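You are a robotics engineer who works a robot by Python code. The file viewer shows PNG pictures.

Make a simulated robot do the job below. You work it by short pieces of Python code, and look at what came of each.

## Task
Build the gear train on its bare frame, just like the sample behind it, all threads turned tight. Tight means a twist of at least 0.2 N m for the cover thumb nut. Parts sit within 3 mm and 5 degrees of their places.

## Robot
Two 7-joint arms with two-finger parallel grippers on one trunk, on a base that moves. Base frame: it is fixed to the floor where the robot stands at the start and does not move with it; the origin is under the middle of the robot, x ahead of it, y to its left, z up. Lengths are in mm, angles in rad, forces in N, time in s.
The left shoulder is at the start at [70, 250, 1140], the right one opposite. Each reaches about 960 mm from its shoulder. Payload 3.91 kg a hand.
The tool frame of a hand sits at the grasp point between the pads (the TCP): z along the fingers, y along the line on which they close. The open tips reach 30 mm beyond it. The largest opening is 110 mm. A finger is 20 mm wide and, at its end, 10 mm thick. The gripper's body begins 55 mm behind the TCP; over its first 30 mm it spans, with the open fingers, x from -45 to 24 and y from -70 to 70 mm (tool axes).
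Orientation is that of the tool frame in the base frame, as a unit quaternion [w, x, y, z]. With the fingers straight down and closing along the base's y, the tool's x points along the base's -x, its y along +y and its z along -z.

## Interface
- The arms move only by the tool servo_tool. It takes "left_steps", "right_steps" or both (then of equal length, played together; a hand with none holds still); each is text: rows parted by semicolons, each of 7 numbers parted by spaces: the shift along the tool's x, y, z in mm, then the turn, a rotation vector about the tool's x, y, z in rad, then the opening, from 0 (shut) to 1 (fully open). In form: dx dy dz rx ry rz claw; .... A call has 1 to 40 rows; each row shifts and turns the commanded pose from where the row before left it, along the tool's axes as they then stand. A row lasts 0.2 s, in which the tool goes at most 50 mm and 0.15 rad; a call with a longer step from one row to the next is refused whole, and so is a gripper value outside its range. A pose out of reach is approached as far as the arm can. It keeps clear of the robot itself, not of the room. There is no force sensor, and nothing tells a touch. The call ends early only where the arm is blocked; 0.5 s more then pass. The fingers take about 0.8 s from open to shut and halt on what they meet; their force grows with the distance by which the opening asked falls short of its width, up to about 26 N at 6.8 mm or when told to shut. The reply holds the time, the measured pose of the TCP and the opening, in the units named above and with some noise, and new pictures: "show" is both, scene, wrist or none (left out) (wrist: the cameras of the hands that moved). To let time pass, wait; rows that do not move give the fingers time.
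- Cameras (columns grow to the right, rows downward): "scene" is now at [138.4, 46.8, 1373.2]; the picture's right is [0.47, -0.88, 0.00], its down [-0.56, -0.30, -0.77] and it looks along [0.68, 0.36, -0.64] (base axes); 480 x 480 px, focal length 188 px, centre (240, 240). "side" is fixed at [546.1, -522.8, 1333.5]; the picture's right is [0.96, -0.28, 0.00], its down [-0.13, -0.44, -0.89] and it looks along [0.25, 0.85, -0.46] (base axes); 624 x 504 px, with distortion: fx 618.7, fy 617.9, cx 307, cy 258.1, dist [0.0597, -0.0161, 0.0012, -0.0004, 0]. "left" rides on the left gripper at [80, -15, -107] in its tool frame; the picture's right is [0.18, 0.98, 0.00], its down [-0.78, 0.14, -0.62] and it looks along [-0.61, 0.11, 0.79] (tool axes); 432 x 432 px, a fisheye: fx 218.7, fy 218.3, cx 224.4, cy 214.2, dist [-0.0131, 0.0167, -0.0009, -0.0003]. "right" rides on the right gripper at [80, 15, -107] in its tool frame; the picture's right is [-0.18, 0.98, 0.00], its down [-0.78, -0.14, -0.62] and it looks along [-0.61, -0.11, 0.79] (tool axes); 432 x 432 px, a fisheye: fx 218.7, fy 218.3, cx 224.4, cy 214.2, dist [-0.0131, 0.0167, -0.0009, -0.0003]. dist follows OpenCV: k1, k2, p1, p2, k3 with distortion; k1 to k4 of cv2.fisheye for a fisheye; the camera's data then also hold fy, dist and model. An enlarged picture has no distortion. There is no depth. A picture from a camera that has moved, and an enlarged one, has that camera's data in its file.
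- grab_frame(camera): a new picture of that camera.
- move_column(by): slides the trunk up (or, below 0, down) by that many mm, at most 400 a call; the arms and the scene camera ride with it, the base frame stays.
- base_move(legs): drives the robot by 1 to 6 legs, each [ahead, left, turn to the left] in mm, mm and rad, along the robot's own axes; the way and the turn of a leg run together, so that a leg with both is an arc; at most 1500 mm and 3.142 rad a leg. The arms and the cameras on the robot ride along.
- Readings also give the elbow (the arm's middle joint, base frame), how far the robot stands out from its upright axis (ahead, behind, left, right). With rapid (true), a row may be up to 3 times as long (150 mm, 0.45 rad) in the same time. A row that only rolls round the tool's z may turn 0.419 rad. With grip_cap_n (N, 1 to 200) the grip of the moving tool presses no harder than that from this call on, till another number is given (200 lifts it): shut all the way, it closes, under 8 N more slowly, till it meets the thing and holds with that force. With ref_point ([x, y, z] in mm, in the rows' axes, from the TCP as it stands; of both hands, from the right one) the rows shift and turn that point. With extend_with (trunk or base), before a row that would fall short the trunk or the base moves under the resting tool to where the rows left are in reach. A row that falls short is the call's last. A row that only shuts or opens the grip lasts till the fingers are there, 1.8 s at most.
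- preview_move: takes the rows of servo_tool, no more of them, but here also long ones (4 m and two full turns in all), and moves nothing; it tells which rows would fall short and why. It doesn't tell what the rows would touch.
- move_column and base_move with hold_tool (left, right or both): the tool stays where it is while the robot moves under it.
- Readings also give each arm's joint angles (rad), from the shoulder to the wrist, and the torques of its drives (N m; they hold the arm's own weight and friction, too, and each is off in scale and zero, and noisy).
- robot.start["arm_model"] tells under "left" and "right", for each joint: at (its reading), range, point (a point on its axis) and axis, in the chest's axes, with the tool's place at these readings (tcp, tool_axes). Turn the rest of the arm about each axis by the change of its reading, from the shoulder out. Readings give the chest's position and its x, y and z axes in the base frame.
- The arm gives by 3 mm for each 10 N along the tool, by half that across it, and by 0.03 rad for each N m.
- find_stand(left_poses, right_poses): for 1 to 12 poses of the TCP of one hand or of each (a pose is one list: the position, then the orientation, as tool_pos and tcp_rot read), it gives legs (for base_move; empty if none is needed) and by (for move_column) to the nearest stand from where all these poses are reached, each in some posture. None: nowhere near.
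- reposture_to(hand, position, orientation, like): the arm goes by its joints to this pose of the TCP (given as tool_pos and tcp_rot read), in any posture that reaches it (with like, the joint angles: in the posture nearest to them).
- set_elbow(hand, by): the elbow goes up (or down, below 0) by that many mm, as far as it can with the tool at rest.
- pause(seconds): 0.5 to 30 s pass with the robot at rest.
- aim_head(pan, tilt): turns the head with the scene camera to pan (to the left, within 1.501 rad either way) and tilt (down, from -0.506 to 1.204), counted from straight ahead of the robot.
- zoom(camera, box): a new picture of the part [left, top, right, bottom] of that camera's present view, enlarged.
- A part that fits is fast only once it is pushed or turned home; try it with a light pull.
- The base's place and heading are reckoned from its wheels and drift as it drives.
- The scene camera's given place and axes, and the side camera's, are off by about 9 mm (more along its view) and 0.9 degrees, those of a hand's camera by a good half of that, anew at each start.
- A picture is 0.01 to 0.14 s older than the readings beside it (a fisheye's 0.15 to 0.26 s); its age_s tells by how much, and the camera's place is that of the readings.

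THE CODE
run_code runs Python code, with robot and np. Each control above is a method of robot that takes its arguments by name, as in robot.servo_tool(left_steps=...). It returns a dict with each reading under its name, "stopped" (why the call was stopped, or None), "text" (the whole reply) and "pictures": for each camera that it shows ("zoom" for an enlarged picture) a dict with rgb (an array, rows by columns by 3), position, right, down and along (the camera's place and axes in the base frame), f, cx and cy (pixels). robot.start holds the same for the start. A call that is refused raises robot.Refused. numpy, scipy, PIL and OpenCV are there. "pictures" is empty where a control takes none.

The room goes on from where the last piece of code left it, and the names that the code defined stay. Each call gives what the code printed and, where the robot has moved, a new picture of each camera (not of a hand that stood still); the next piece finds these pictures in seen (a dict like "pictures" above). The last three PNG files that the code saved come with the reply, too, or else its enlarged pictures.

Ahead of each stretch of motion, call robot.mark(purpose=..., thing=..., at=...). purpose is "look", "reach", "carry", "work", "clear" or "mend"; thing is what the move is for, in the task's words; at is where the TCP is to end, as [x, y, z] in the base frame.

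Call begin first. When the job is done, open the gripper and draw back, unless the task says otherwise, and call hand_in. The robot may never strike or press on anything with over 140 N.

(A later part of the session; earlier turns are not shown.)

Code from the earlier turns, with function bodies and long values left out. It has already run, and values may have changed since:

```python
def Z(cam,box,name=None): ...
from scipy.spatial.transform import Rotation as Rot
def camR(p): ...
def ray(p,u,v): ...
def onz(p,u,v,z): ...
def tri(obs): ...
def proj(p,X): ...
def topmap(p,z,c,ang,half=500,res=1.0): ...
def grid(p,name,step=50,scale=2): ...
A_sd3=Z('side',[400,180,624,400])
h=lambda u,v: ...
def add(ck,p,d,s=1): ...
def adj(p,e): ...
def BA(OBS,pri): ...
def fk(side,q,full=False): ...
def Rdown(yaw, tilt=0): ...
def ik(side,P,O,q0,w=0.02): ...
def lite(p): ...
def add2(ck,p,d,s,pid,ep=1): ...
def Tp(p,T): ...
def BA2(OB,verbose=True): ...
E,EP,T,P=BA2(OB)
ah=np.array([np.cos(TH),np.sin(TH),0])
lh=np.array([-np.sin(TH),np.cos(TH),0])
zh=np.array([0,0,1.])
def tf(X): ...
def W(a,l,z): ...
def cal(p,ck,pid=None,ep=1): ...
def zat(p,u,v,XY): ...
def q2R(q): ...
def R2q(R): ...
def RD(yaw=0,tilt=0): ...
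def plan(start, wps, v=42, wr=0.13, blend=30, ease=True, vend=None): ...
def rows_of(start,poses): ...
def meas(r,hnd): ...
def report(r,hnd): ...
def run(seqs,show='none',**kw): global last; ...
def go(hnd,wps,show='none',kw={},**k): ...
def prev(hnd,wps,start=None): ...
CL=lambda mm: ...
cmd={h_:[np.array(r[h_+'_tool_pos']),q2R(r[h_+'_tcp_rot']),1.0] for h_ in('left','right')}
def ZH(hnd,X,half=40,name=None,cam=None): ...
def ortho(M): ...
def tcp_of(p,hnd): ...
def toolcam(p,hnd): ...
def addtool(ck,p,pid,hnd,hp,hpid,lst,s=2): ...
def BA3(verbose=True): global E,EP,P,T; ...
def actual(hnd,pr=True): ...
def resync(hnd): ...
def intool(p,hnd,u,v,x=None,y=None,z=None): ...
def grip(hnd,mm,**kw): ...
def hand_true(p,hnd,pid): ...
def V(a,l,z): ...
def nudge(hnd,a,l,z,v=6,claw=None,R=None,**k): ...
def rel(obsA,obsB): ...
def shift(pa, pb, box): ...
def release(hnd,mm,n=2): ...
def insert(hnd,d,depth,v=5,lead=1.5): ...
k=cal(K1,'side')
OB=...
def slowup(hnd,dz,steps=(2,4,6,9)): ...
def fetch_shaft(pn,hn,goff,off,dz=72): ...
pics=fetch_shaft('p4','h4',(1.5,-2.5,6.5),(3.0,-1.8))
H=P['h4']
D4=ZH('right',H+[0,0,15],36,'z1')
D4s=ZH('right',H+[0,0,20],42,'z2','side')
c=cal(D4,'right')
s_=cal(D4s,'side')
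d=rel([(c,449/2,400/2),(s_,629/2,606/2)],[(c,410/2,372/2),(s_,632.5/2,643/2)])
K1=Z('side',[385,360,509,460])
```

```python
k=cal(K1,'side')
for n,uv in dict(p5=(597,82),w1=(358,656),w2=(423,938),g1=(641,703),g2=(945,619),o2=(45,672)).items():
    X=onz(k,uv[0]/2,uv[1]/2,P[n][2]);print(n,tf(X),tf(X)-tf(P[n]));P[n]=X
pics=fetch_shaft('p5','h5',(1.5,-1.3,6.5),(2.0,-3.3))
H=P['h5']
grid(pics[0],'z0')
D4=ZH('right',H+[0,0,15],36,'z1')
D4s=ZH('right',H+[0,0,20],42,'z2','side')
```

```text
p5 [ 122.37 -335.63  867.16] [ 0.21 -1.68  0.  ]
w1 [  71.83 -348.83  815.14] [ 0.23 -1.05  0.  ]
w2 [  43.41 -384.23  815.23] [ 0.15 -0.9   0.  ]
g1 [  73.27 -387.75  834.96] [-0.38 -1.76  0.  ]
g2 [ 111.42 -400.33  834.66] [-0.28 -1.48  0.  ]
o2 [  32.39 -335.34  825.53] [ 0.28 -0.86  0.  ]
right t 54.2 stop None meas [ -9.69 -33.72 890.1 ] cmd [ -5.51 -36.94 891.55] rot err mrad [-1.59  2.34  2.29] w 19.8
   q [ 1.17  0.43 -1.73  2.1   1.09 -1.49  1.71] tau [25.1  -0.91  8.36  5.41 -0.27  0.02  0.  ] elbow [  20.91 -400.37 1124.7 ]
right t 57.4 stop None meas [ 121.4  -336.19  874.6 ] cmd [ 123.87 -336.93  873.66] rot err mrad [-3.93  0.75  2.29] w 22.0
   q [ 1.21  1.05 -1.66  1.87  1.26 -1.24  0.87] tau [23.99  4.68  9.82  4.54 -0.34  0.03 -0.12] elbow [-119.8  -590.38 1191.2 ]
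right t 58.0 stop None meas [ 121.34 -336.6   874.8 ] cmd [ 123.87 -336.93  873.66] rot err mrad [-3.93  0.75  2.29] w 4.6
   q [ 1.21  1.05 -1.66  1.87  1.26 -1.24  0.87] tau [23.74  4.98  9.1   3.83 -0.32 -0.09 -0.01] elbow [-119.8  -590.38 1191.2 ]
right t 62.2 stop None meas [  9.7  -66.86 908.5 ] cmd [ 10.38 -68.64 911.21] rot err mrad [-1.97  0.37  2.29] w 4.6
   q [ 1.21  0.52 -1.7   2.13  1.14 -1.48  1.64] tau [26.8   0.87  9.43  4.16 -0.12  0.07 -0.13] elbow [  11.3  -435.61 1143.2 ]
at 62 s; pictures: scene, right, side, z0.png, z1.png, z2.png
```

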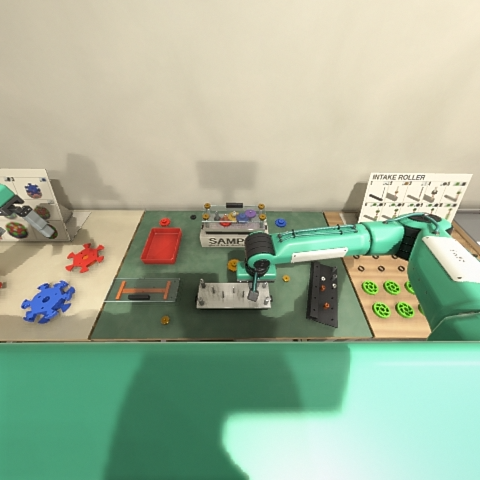

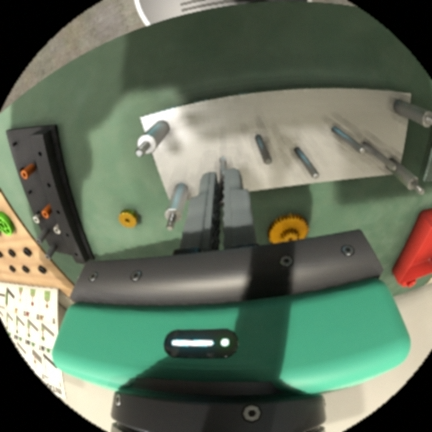

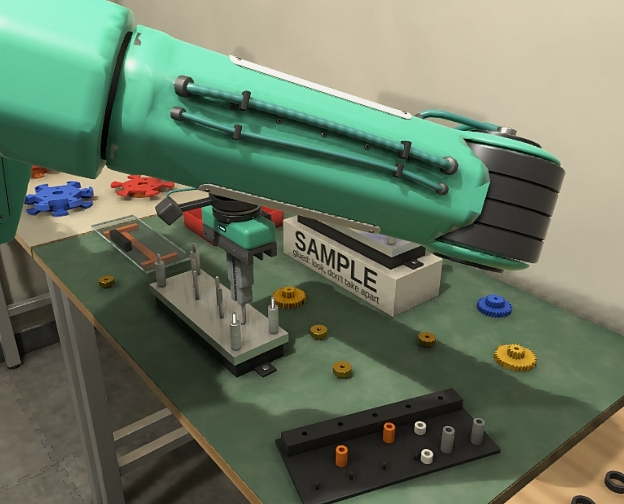

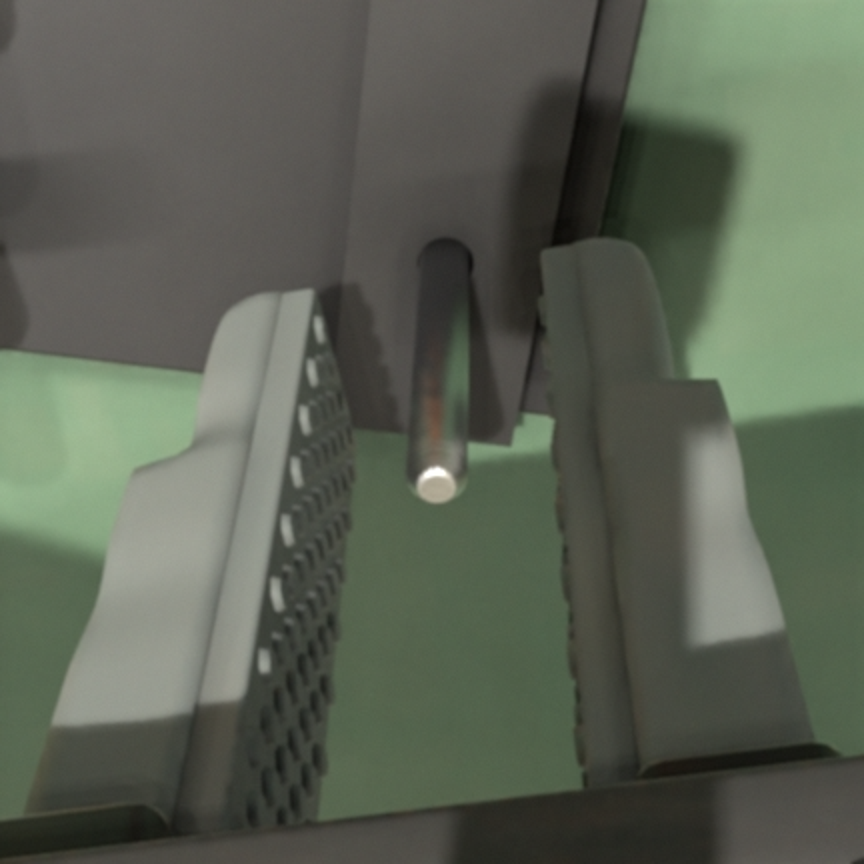

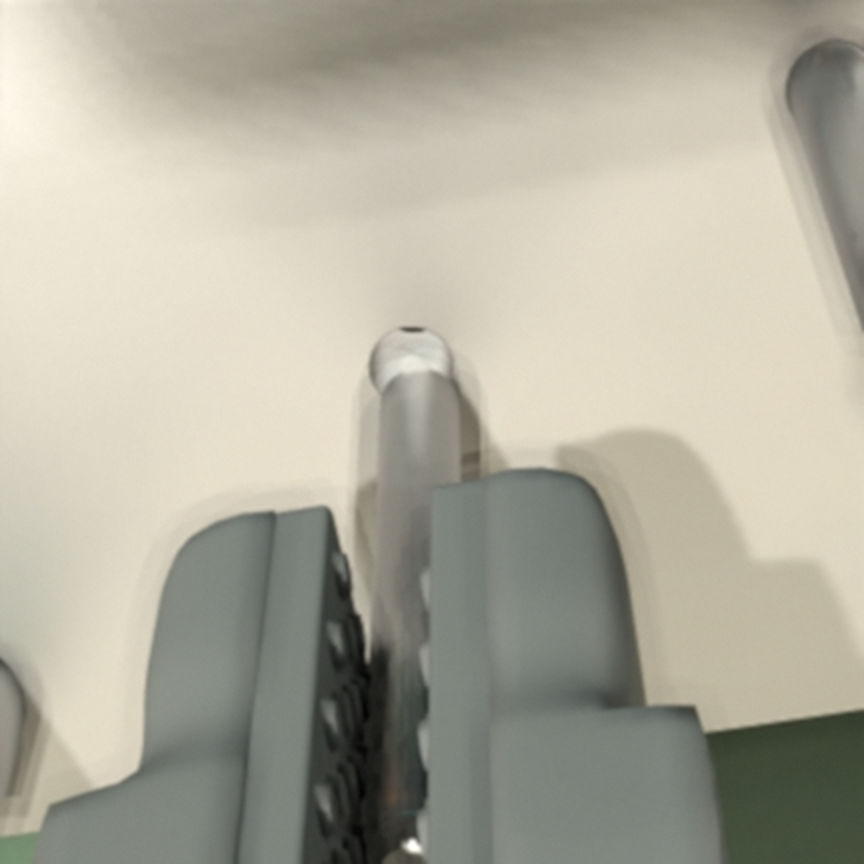

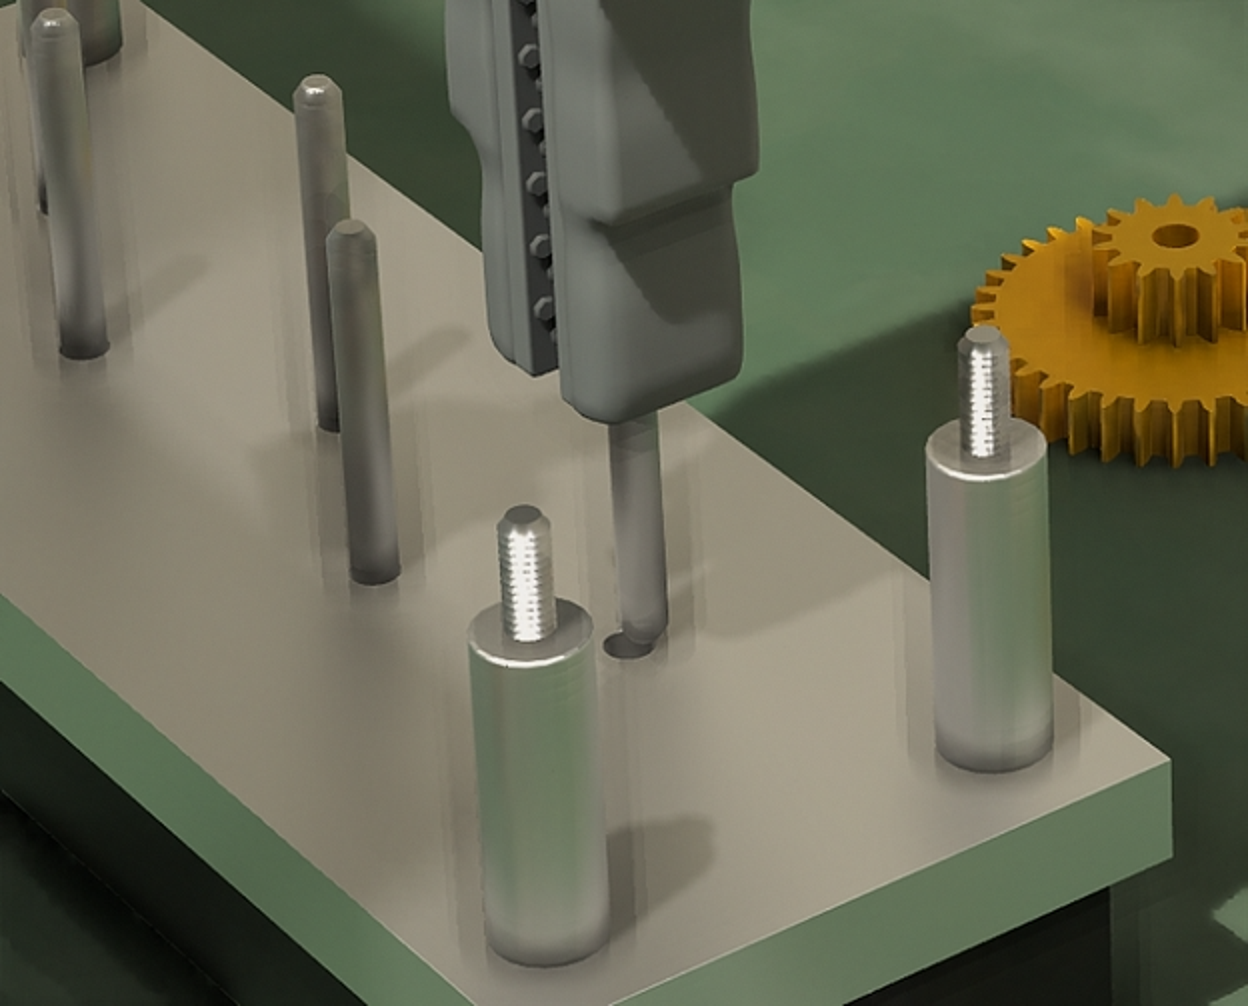

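```python
c=cal(D4,'right');s_=cal(D4s,'side')
d=rel([(c,421/2,393/2),(s_,644.5/2,638/2)],[(c,411/2,365/2),(s_,628/2,645/2)])
def insert(hnd,d,depth,v=5,lead=1.5):
    c0_=cmd[hnd][0].copy();R_=cmd[hnd][1];cl=cmd[hnd][2]
    p1_=c0_+V(-d[0],-d[1],-d[2]+lead);p2_=c0_+V(-d[0],-d[1],-d[2]-depth)
    s=plan(cmd[hnd],[(p1_,R_,cl)],v=4,ease=False);s=s+[s[-1]]
    s+=plan(s[-1],[(p2_,R_,cl)],v=v,ease=False)
    return run({hnd:s})
robot.mark(purpose='work',thing='shaft (press into its hole)',at=list(H+[0,0,53]))
r=insert('right',d,13.5+3)
D5s=ZH('right',H+[0,0,20],42,'z1','side')
K3=ZH('left',W(410,190,810),22,'z2','scene')
K4=ZH('left',W(400,170,810),40,'z3')
```

```text
rel [ 2.5  0.3 -0.2] [0.2 0.2] [0.2 0.2] target [  7.34 -66.75 840.43]
right t 63.7 stop None meas [  6.08 -66.5  894.8 ] cmd [  7.88 -68.94 894.91] rot err mrad [ 2.43 -8.61  2.29] w 4.6
   q [ 1.2   0.52 -1.74  2.12  1.1  -1.45  1.65] tau [23.54  1.53  6.41  5.87  0.42 -0.21 -0.15] elbow [  11.93 -435.1  1134.8 ]
at 64 s; pictures: scene, right, side, z1.png, z2.png, z3.png
```

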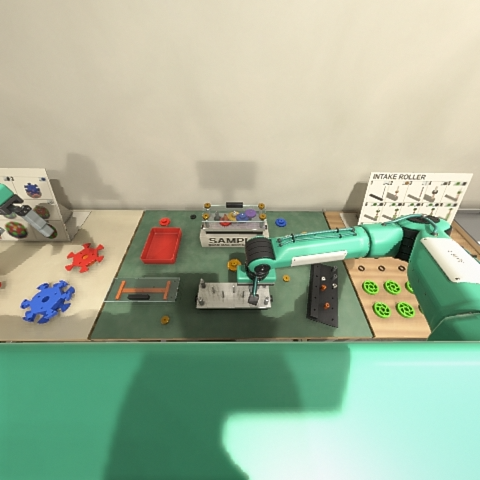

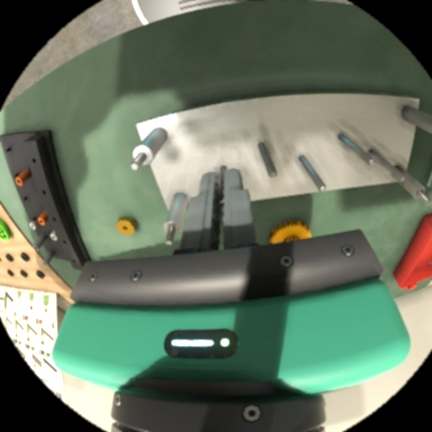

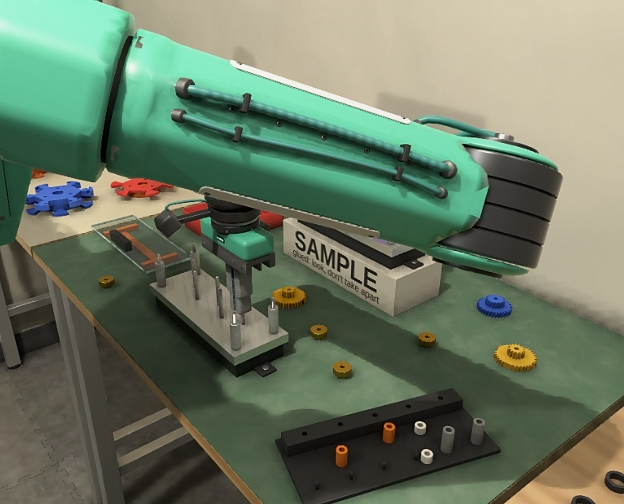

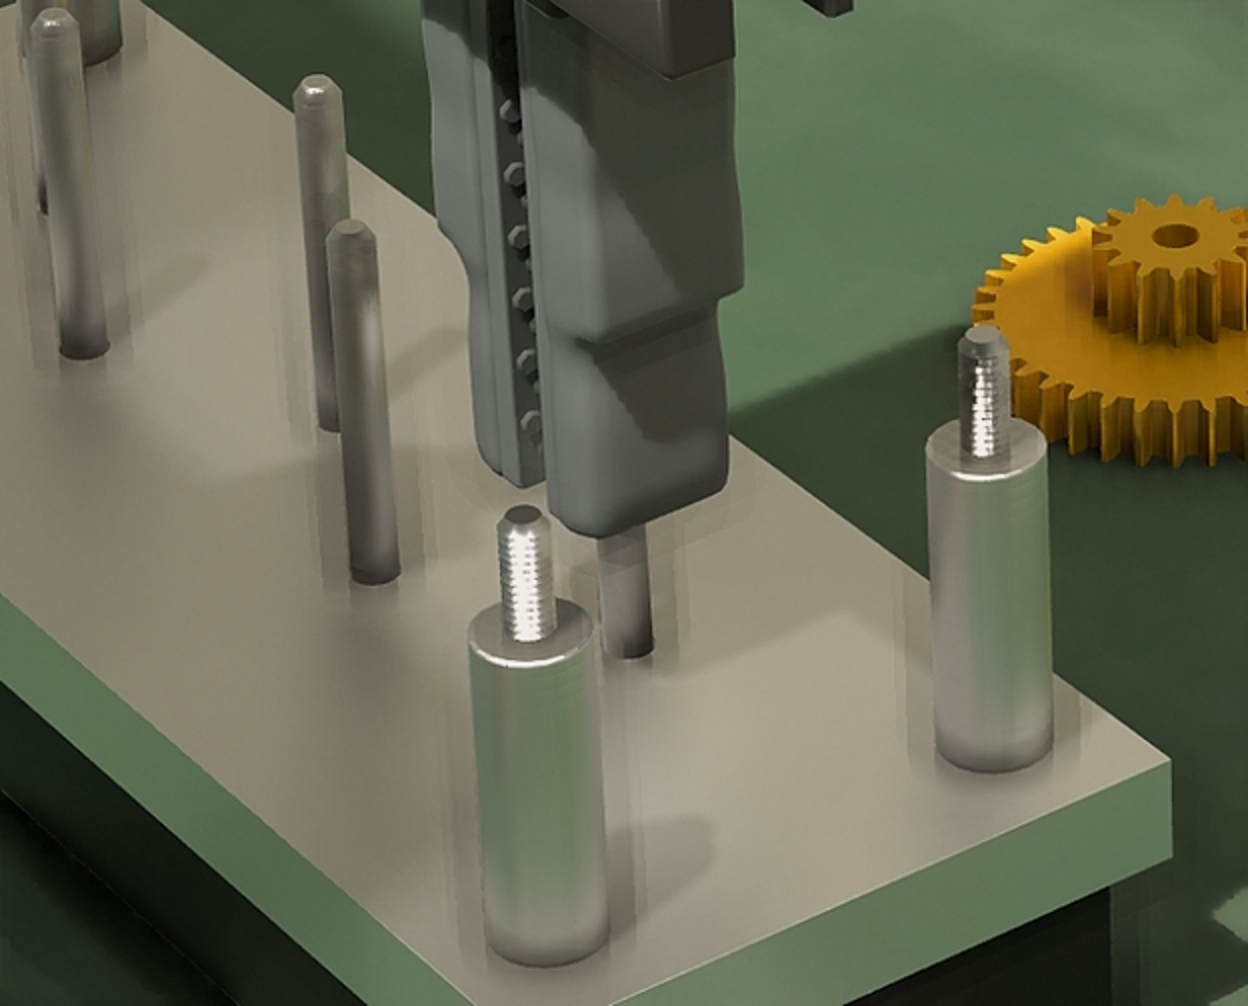

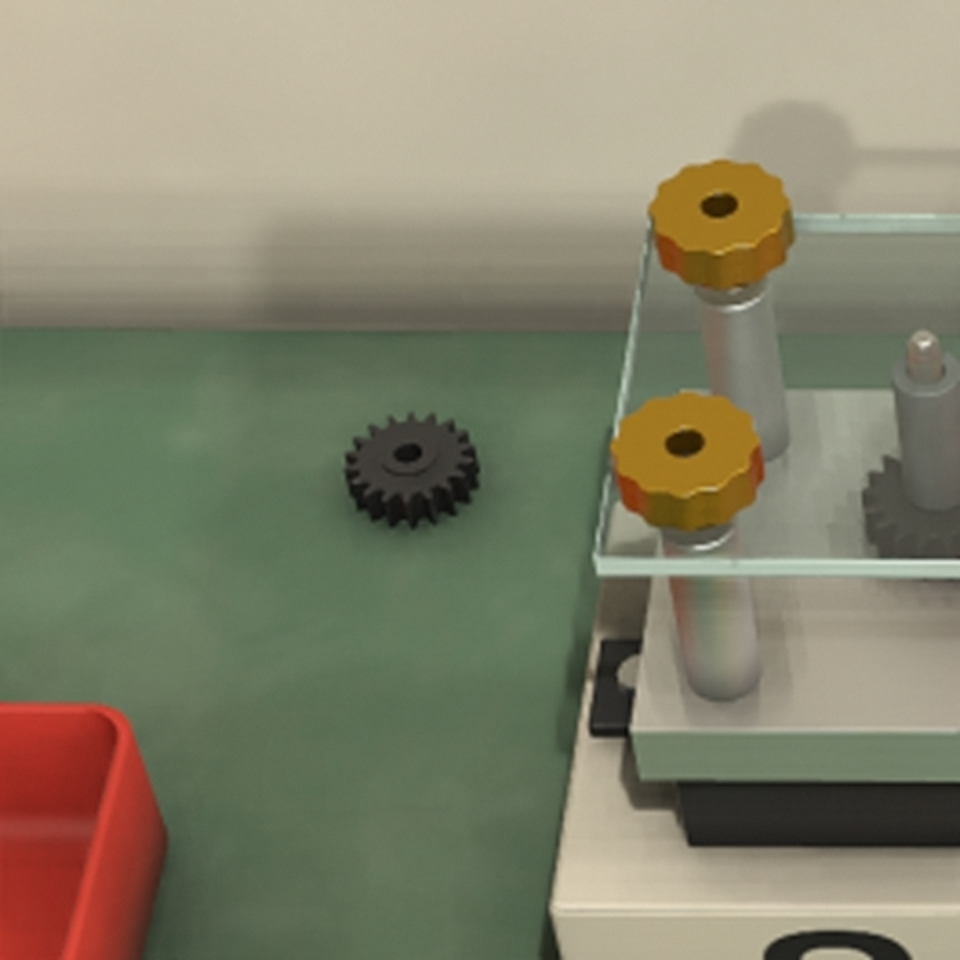

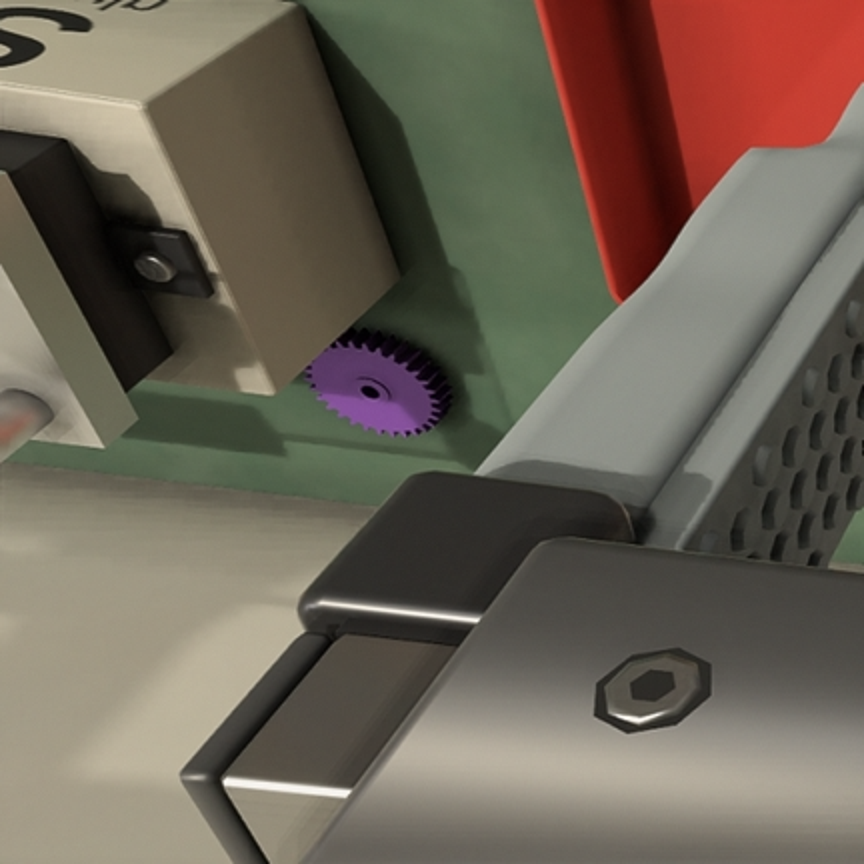

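```python
def sync(hnd):
    p1_,R1_=meas(last,hnd);p2_,R2_=actual(hnd,False)
    p=(p1_+p2_)/2;R=ortho(R1_+R2_)
    print('  sync',tf(p)-tf(cmd[hnd][0]),(Rot.from_matrix(R@cmd[hnd][1].T).as_rotvec()@np.array([ah,lh,zh]).T*1000),'diff',tf(p1_)-tf(p2_))
    cmd[hnd][0]=p;cmd[hnd][1]=R
ZR=803.9
robot.mark(purpose='clear',thing='shaft',at=list(cmd['right'][0]+[0,0,50]))
grip('right',20)
X=P['w2'];G=np.r_[X[:2],ZR+32]
robot.mark(purpose='reach',thing='white spacer',at=list(G))
up=cmd['right'][0].copy();up[2]=952
r=go('right',[(up,RD(),CL(20)),(np.r_[G[:2],935],RD(-0.3),CL(26)),(G+[0,0,22],RD(-0.3),CL(26))],blend=28)
sync('right')
D1=ZH('right',X+[0,0,10],55,'z1')
D1s=ZH('right',X+[0,0,10],42,'z2','side')
K5=Z('scene',[250,170,310,230]);grid(K5,'z3')
```

```text
right t 64.3 stop None meas [  4.99 -67.36 893.  ] cmd [  7.88 -68.94 894.91] rot err mrad [4.3  1.22 4.25] w 19.9
   q [ 1.2   0.52 -1.74  2.12  1.11 -1.45  1.65] tau [24.87  0.32  8.85  4.66 -0.18 -0.06 -0.14] elbow [   9.77 -434.57 1138.4 ]
right t 67.5 stop None meas [  40.91 -385.37  857.  ] cmd [  43.41 -384.23  857.9 ] rot err mrad [-1.89  0.66  4.01] w 25.7
   q [ 1.15  1.25 -1.73  2.03  1.18 -1.14  1.17] tau [18.43  6.97  8.12  4.8  -0.26  0.04 -0.07] elbow [-194.09 -625.77 1207.9 ]
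  sync [-2.44  0.04 -1.13] [-1.71  0.4   3.03] diff [-0.11 -2.35  0.45]
at 68 s; pictures: scene, right, side, z1.png, z2.png, z3.png
```

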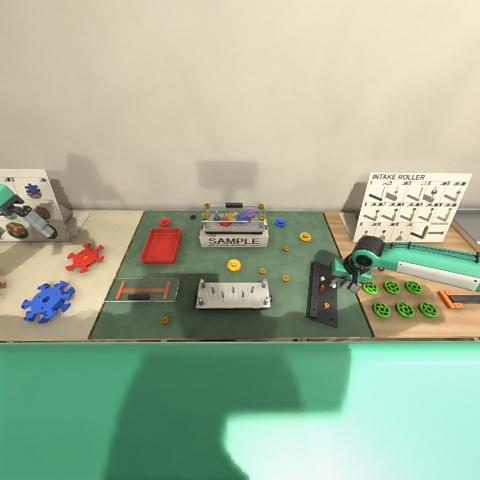

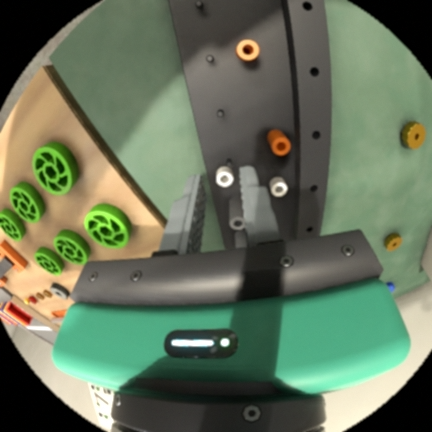

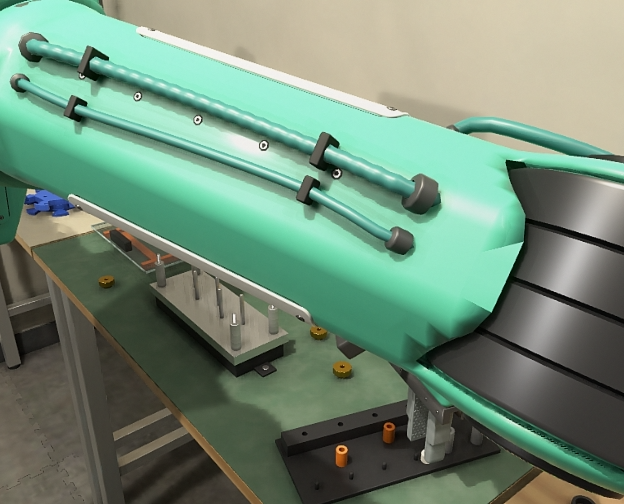

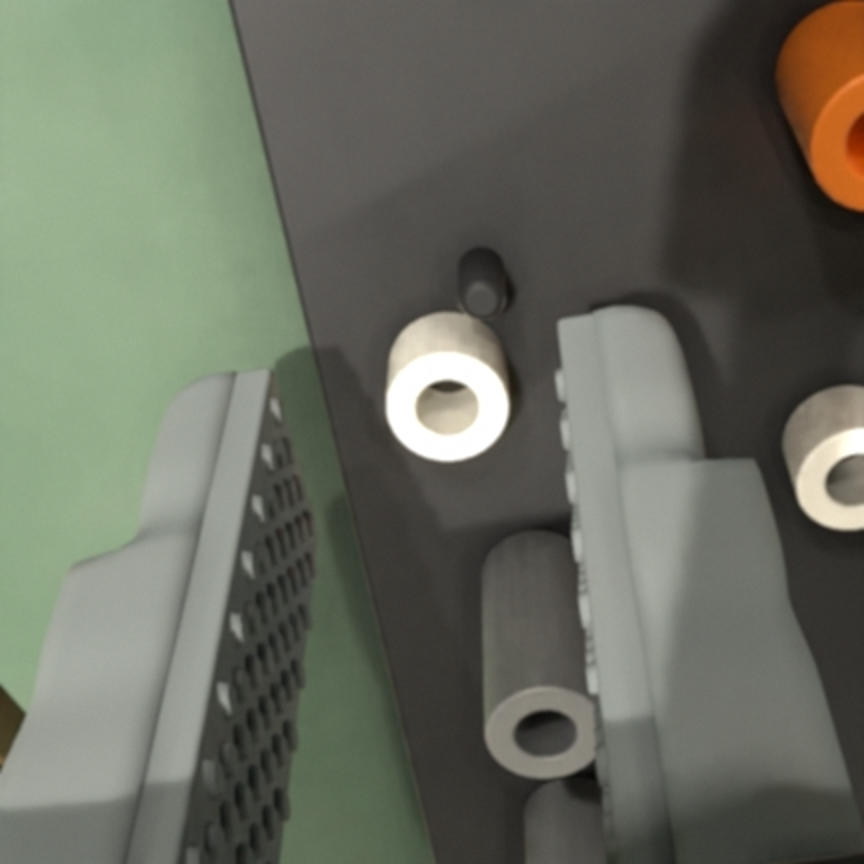

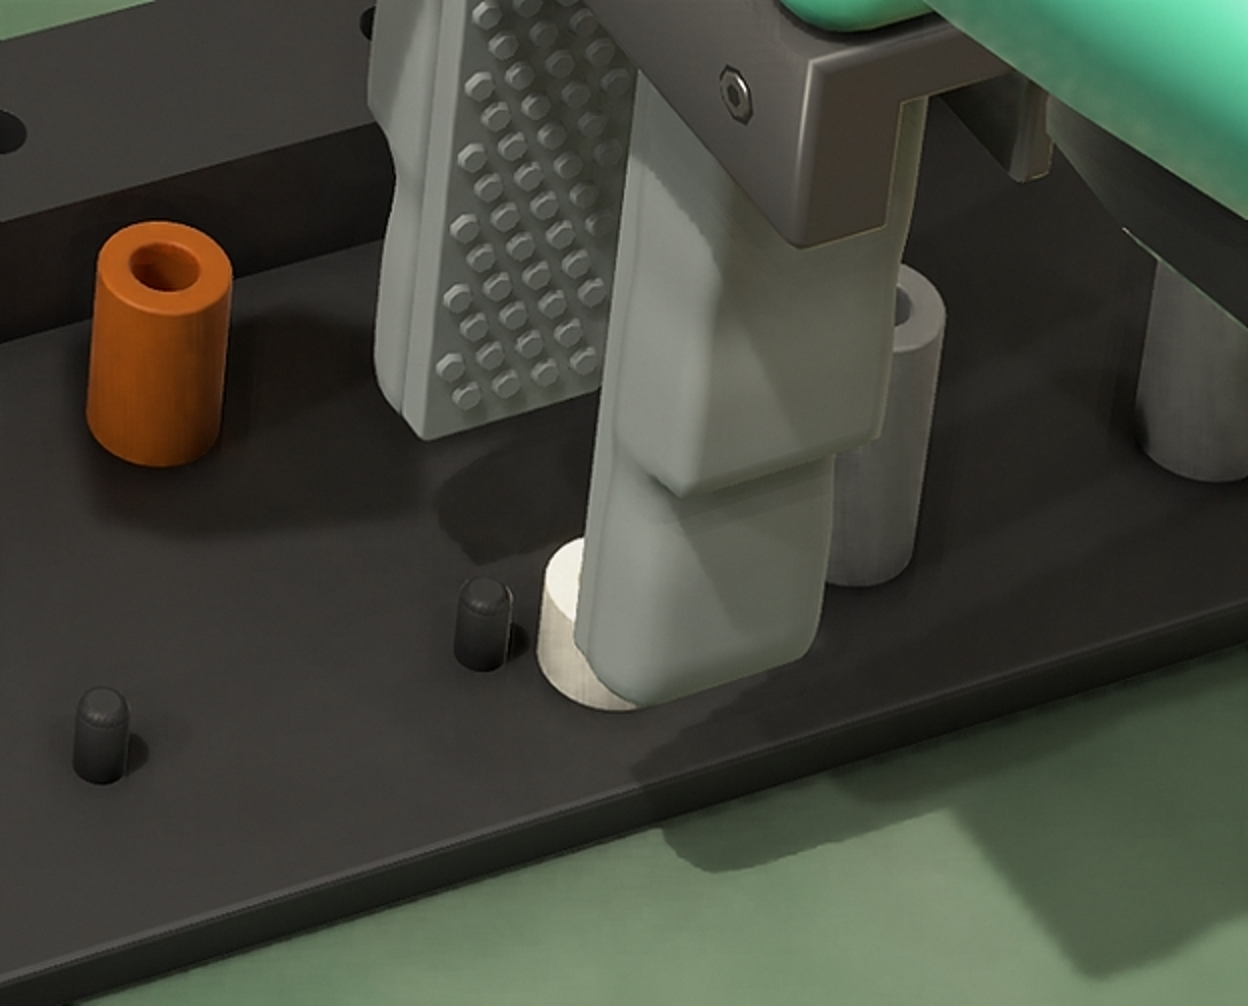

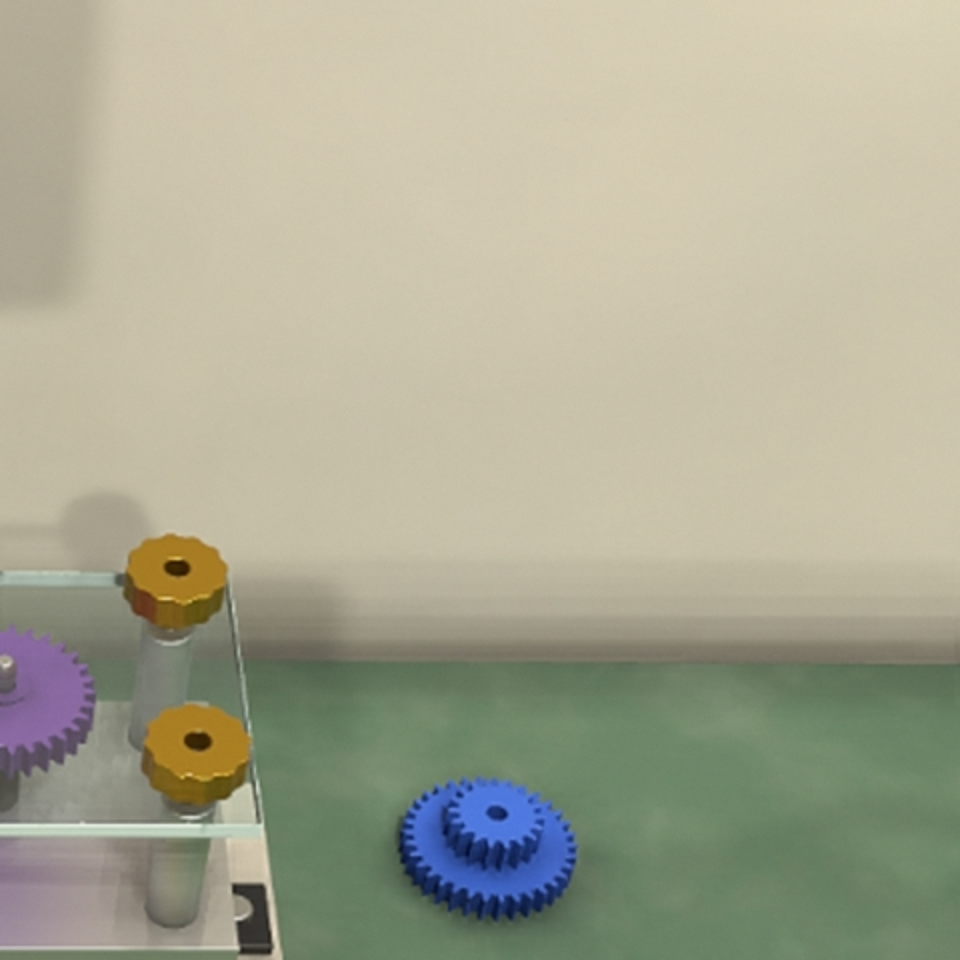

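```python
X,e=tri([(cal(K5,'scene'),105/2,493/2),(cal(A_sd3,'side'),284,126)]);print('wall',tf(X),e)
c=cal(D1,'right');s_=cal(D1s,'side')
F,e=tri([(c,558/2,320/2),(s_,425/2,441/2)]);print('finger corner',tf(F),e,'by cmd',tf(cmd['right'][0]+cmd['right'][1]@[10,13.6,30]))
print('z of corner from side',zat(s_,425/2,441/2,cmd['right'][0]+cmd['right'][1]@[10,13.6,30]))
t=intool(D1,'right',447.5/2,407/2,z=cmd['right'][0][2]-P['w2'][2]);print(t, 'dia',np.linalg.norm(intool(D1,'right',385/2,407/2,z=t[2])-intool(D1,'right',510/2,407/2,z=t[2])))
```

```text
wall [ 481.26 -111.73  858.64] [0.2 0.2]
finger corner [  35.63 -366.99  825.22] [0.5 0.5] by cmd [  35.37 -368.32  826.75]
z of corner from side (np.float64(825.79), np.float64(1.25))
[-3.4   0.86 41.54] dia 13.060722071242228
at 68 s; pictures: none, as the robot has not moved
```

```python
def descend(hnd,t,dz,claw=None,v=10):
    c=cmd[hnd];dxy=c[1]@np.array([t[0],t[1],0]);cl=c[2] if claw is None else CL(claw)
    return go(hnd,[(c[0]+dxy-[0,0,dz*0.35],c[1],cl),(c[0]+dxy-[0,0,dz],c[1],cl)],v=v,blend=4)
descend('right',(-2.9,0.9),19.8,24)
grip('right',0)
D1=ZH('right',P['w2'],45,'z0')
H=P['h3'];ZT=888.0
robot.mark(purpose='carry',thing='white spacer',at=list(H+[0,0,32]))
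def carry(hnd,Tg,R,ztop,lift=20,blend=30,via=[]):
    s=slowup(hnd,lift,(3,7,10));p0=s[-1][0]
    s+=plan(s[-1],[(np.r_[p0[:2],ztop],cmd[hnd][1],cmd[hnd][2])]+via+[(np.r_[Tg[:2],ztop],R,cmd[hnd][2]),(Tg,R,cmd[hnd][2])],blend=blend)
    return run({hnd:s})
carry('right',np.r_[H[:2],ZT+32+9],RD(0.6),955,blend=25)
sync('right')
D4=ZH('right',np.r_[H[:2],ZT+5],45,'z1')
D4s=ZH('right',np.r_[H[:2],ZT],42,'z2','side')
```

```text
right t 68.4 stop None meas [  42.95 -384.03  836.3 ] cmd [  44.01 -384.19  836.97] rot err mrad [-1.41  2.81  0.98] w 23.7
   q [ 1.12  1.22 -1.74  1.99  1.15 -1.11  1.17] tau [17.61  7.07  8.61  5.39 -0.35  0.05 -0.14] elbow [-181.51 -622.24 1200.9 ]
right t 69.0 stop None meas [  43.19 -383.69  837.4 ] cmd [  44.01 -384.19  836.97] rot err mrad [-0.84 -1.63  0.98] w 12.1
   q [ 1.12  1.23 -1.74  2.    1.15 -1.11  1.18] tau [18.18  6.91  7.94  4.09 -0.27 -0.09 -0.15] elbow [-183.87 -625.5  1202.7 ]
right t 73.2 stop None meas [  6.42   2.17 929.5 ] cmd [  8.33   0.72 929.  ] rot err mrad [1.54 4.2  2.24] w 12.1
   q [ 1.29  0.33 -1.72  2.05  1.22 -1.49  1.14] tau [27.53 -0.38  9.55  4.36 -0.29  0.09 -0.11] elbow [  50.13 -366.11 1157.2 ]
  sync [-2.02  1.66  0.34] [1.87 2.73 1.63] diff [ 0.22 -0.42  0.32]
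at 73 s; pictures: scene, right, side, z0.png, z1.png, z2.png
```

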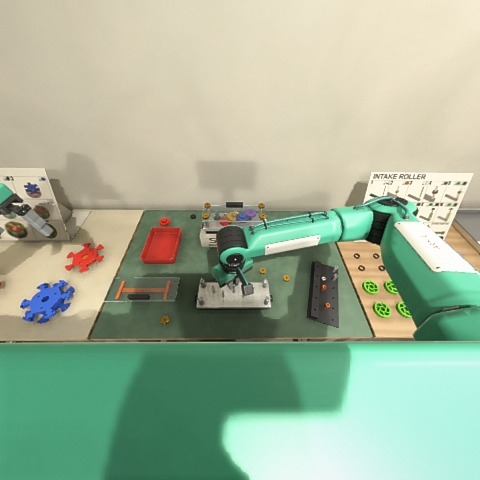

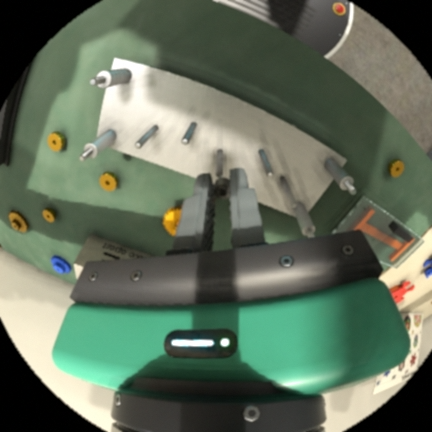

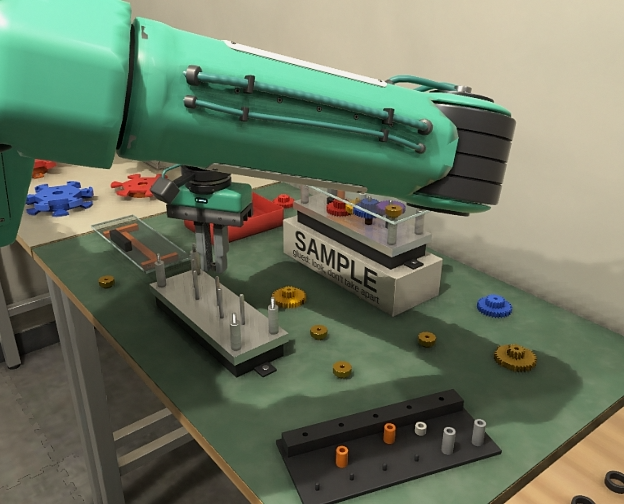

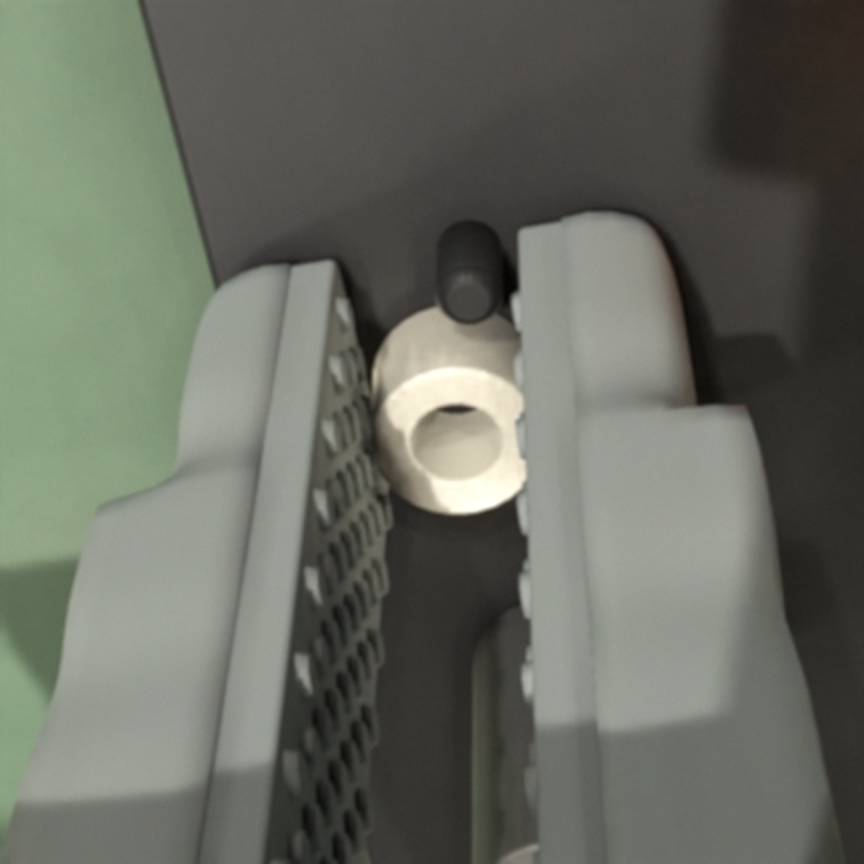

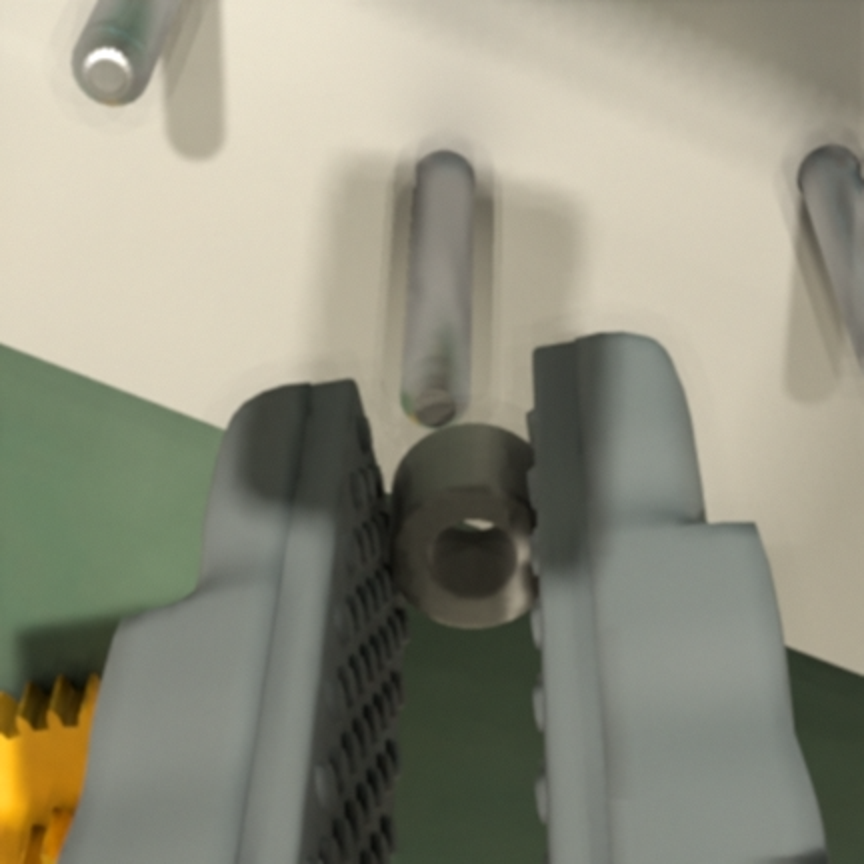

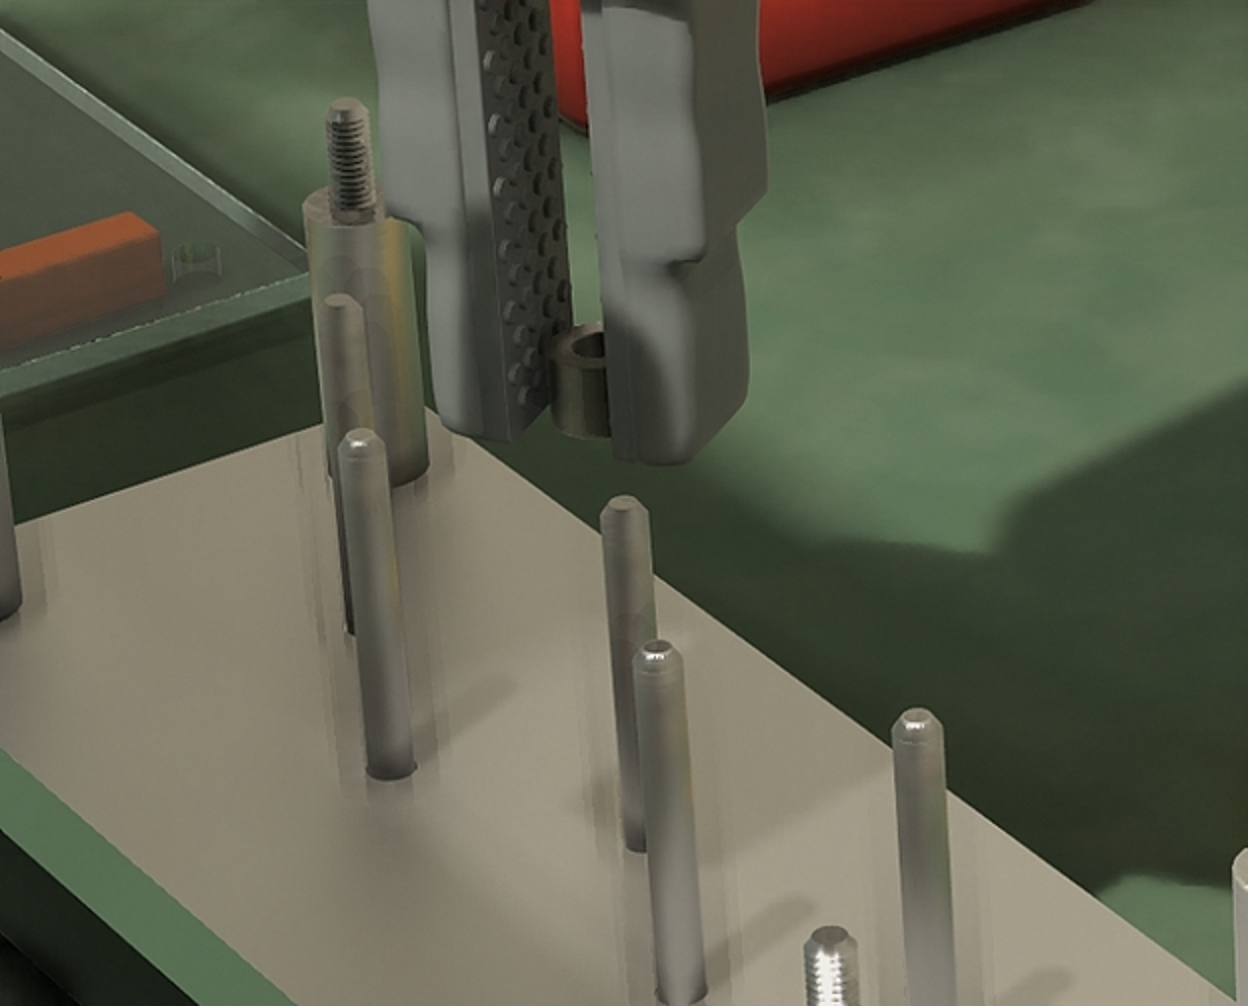

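```python
c=cal(D4,'right');s_=cal(D4s,'side')
d=rel([(c,473/2,560/2),(s_,603/2,346/2)],[(c,435/2,407/2),(s_,624/2,502/2)])
print(intool(D4,'right',473/2,560/2,z=21.5),intool(D4,'right',435/2,407/2,z=41.3))
d[2]-=11
r=nudge('right',-d[0],-d[1],-d[2]+2,v=5,ease=False)
D4=ZH('right',np.r_[H[:2],ZT+5],45,'z1')
D4s=ZH('right',np.r_[H[:2],ZT],42,'z2','side')
```

```text
rel [ 0.97  3.96 19.72] [0.6 0.6] [0.5 0.5] target [  7.43  -0.2  888.47]
[-2.31  0.03 21.5 ] [ 0.69 -2.75 41.3 ]
right t 74.0 stop None meas [  6.82  -0.89 922.  ] cmd [  5.34  -1.58 922.62] rot err mrad [-0.33  1.46  0.62] w 12.1
   q [ 1.28  0.34 -1.73  2.05  1.21 -1.48  1.14] tau [27.1  -1.4   9.06  4.25 -0.16 -0.03 -0.15] elbow [  47.58 -368.76 1156.9 ]
at 74 s; pictures: scene, right, side, z1.png, z2.png
```

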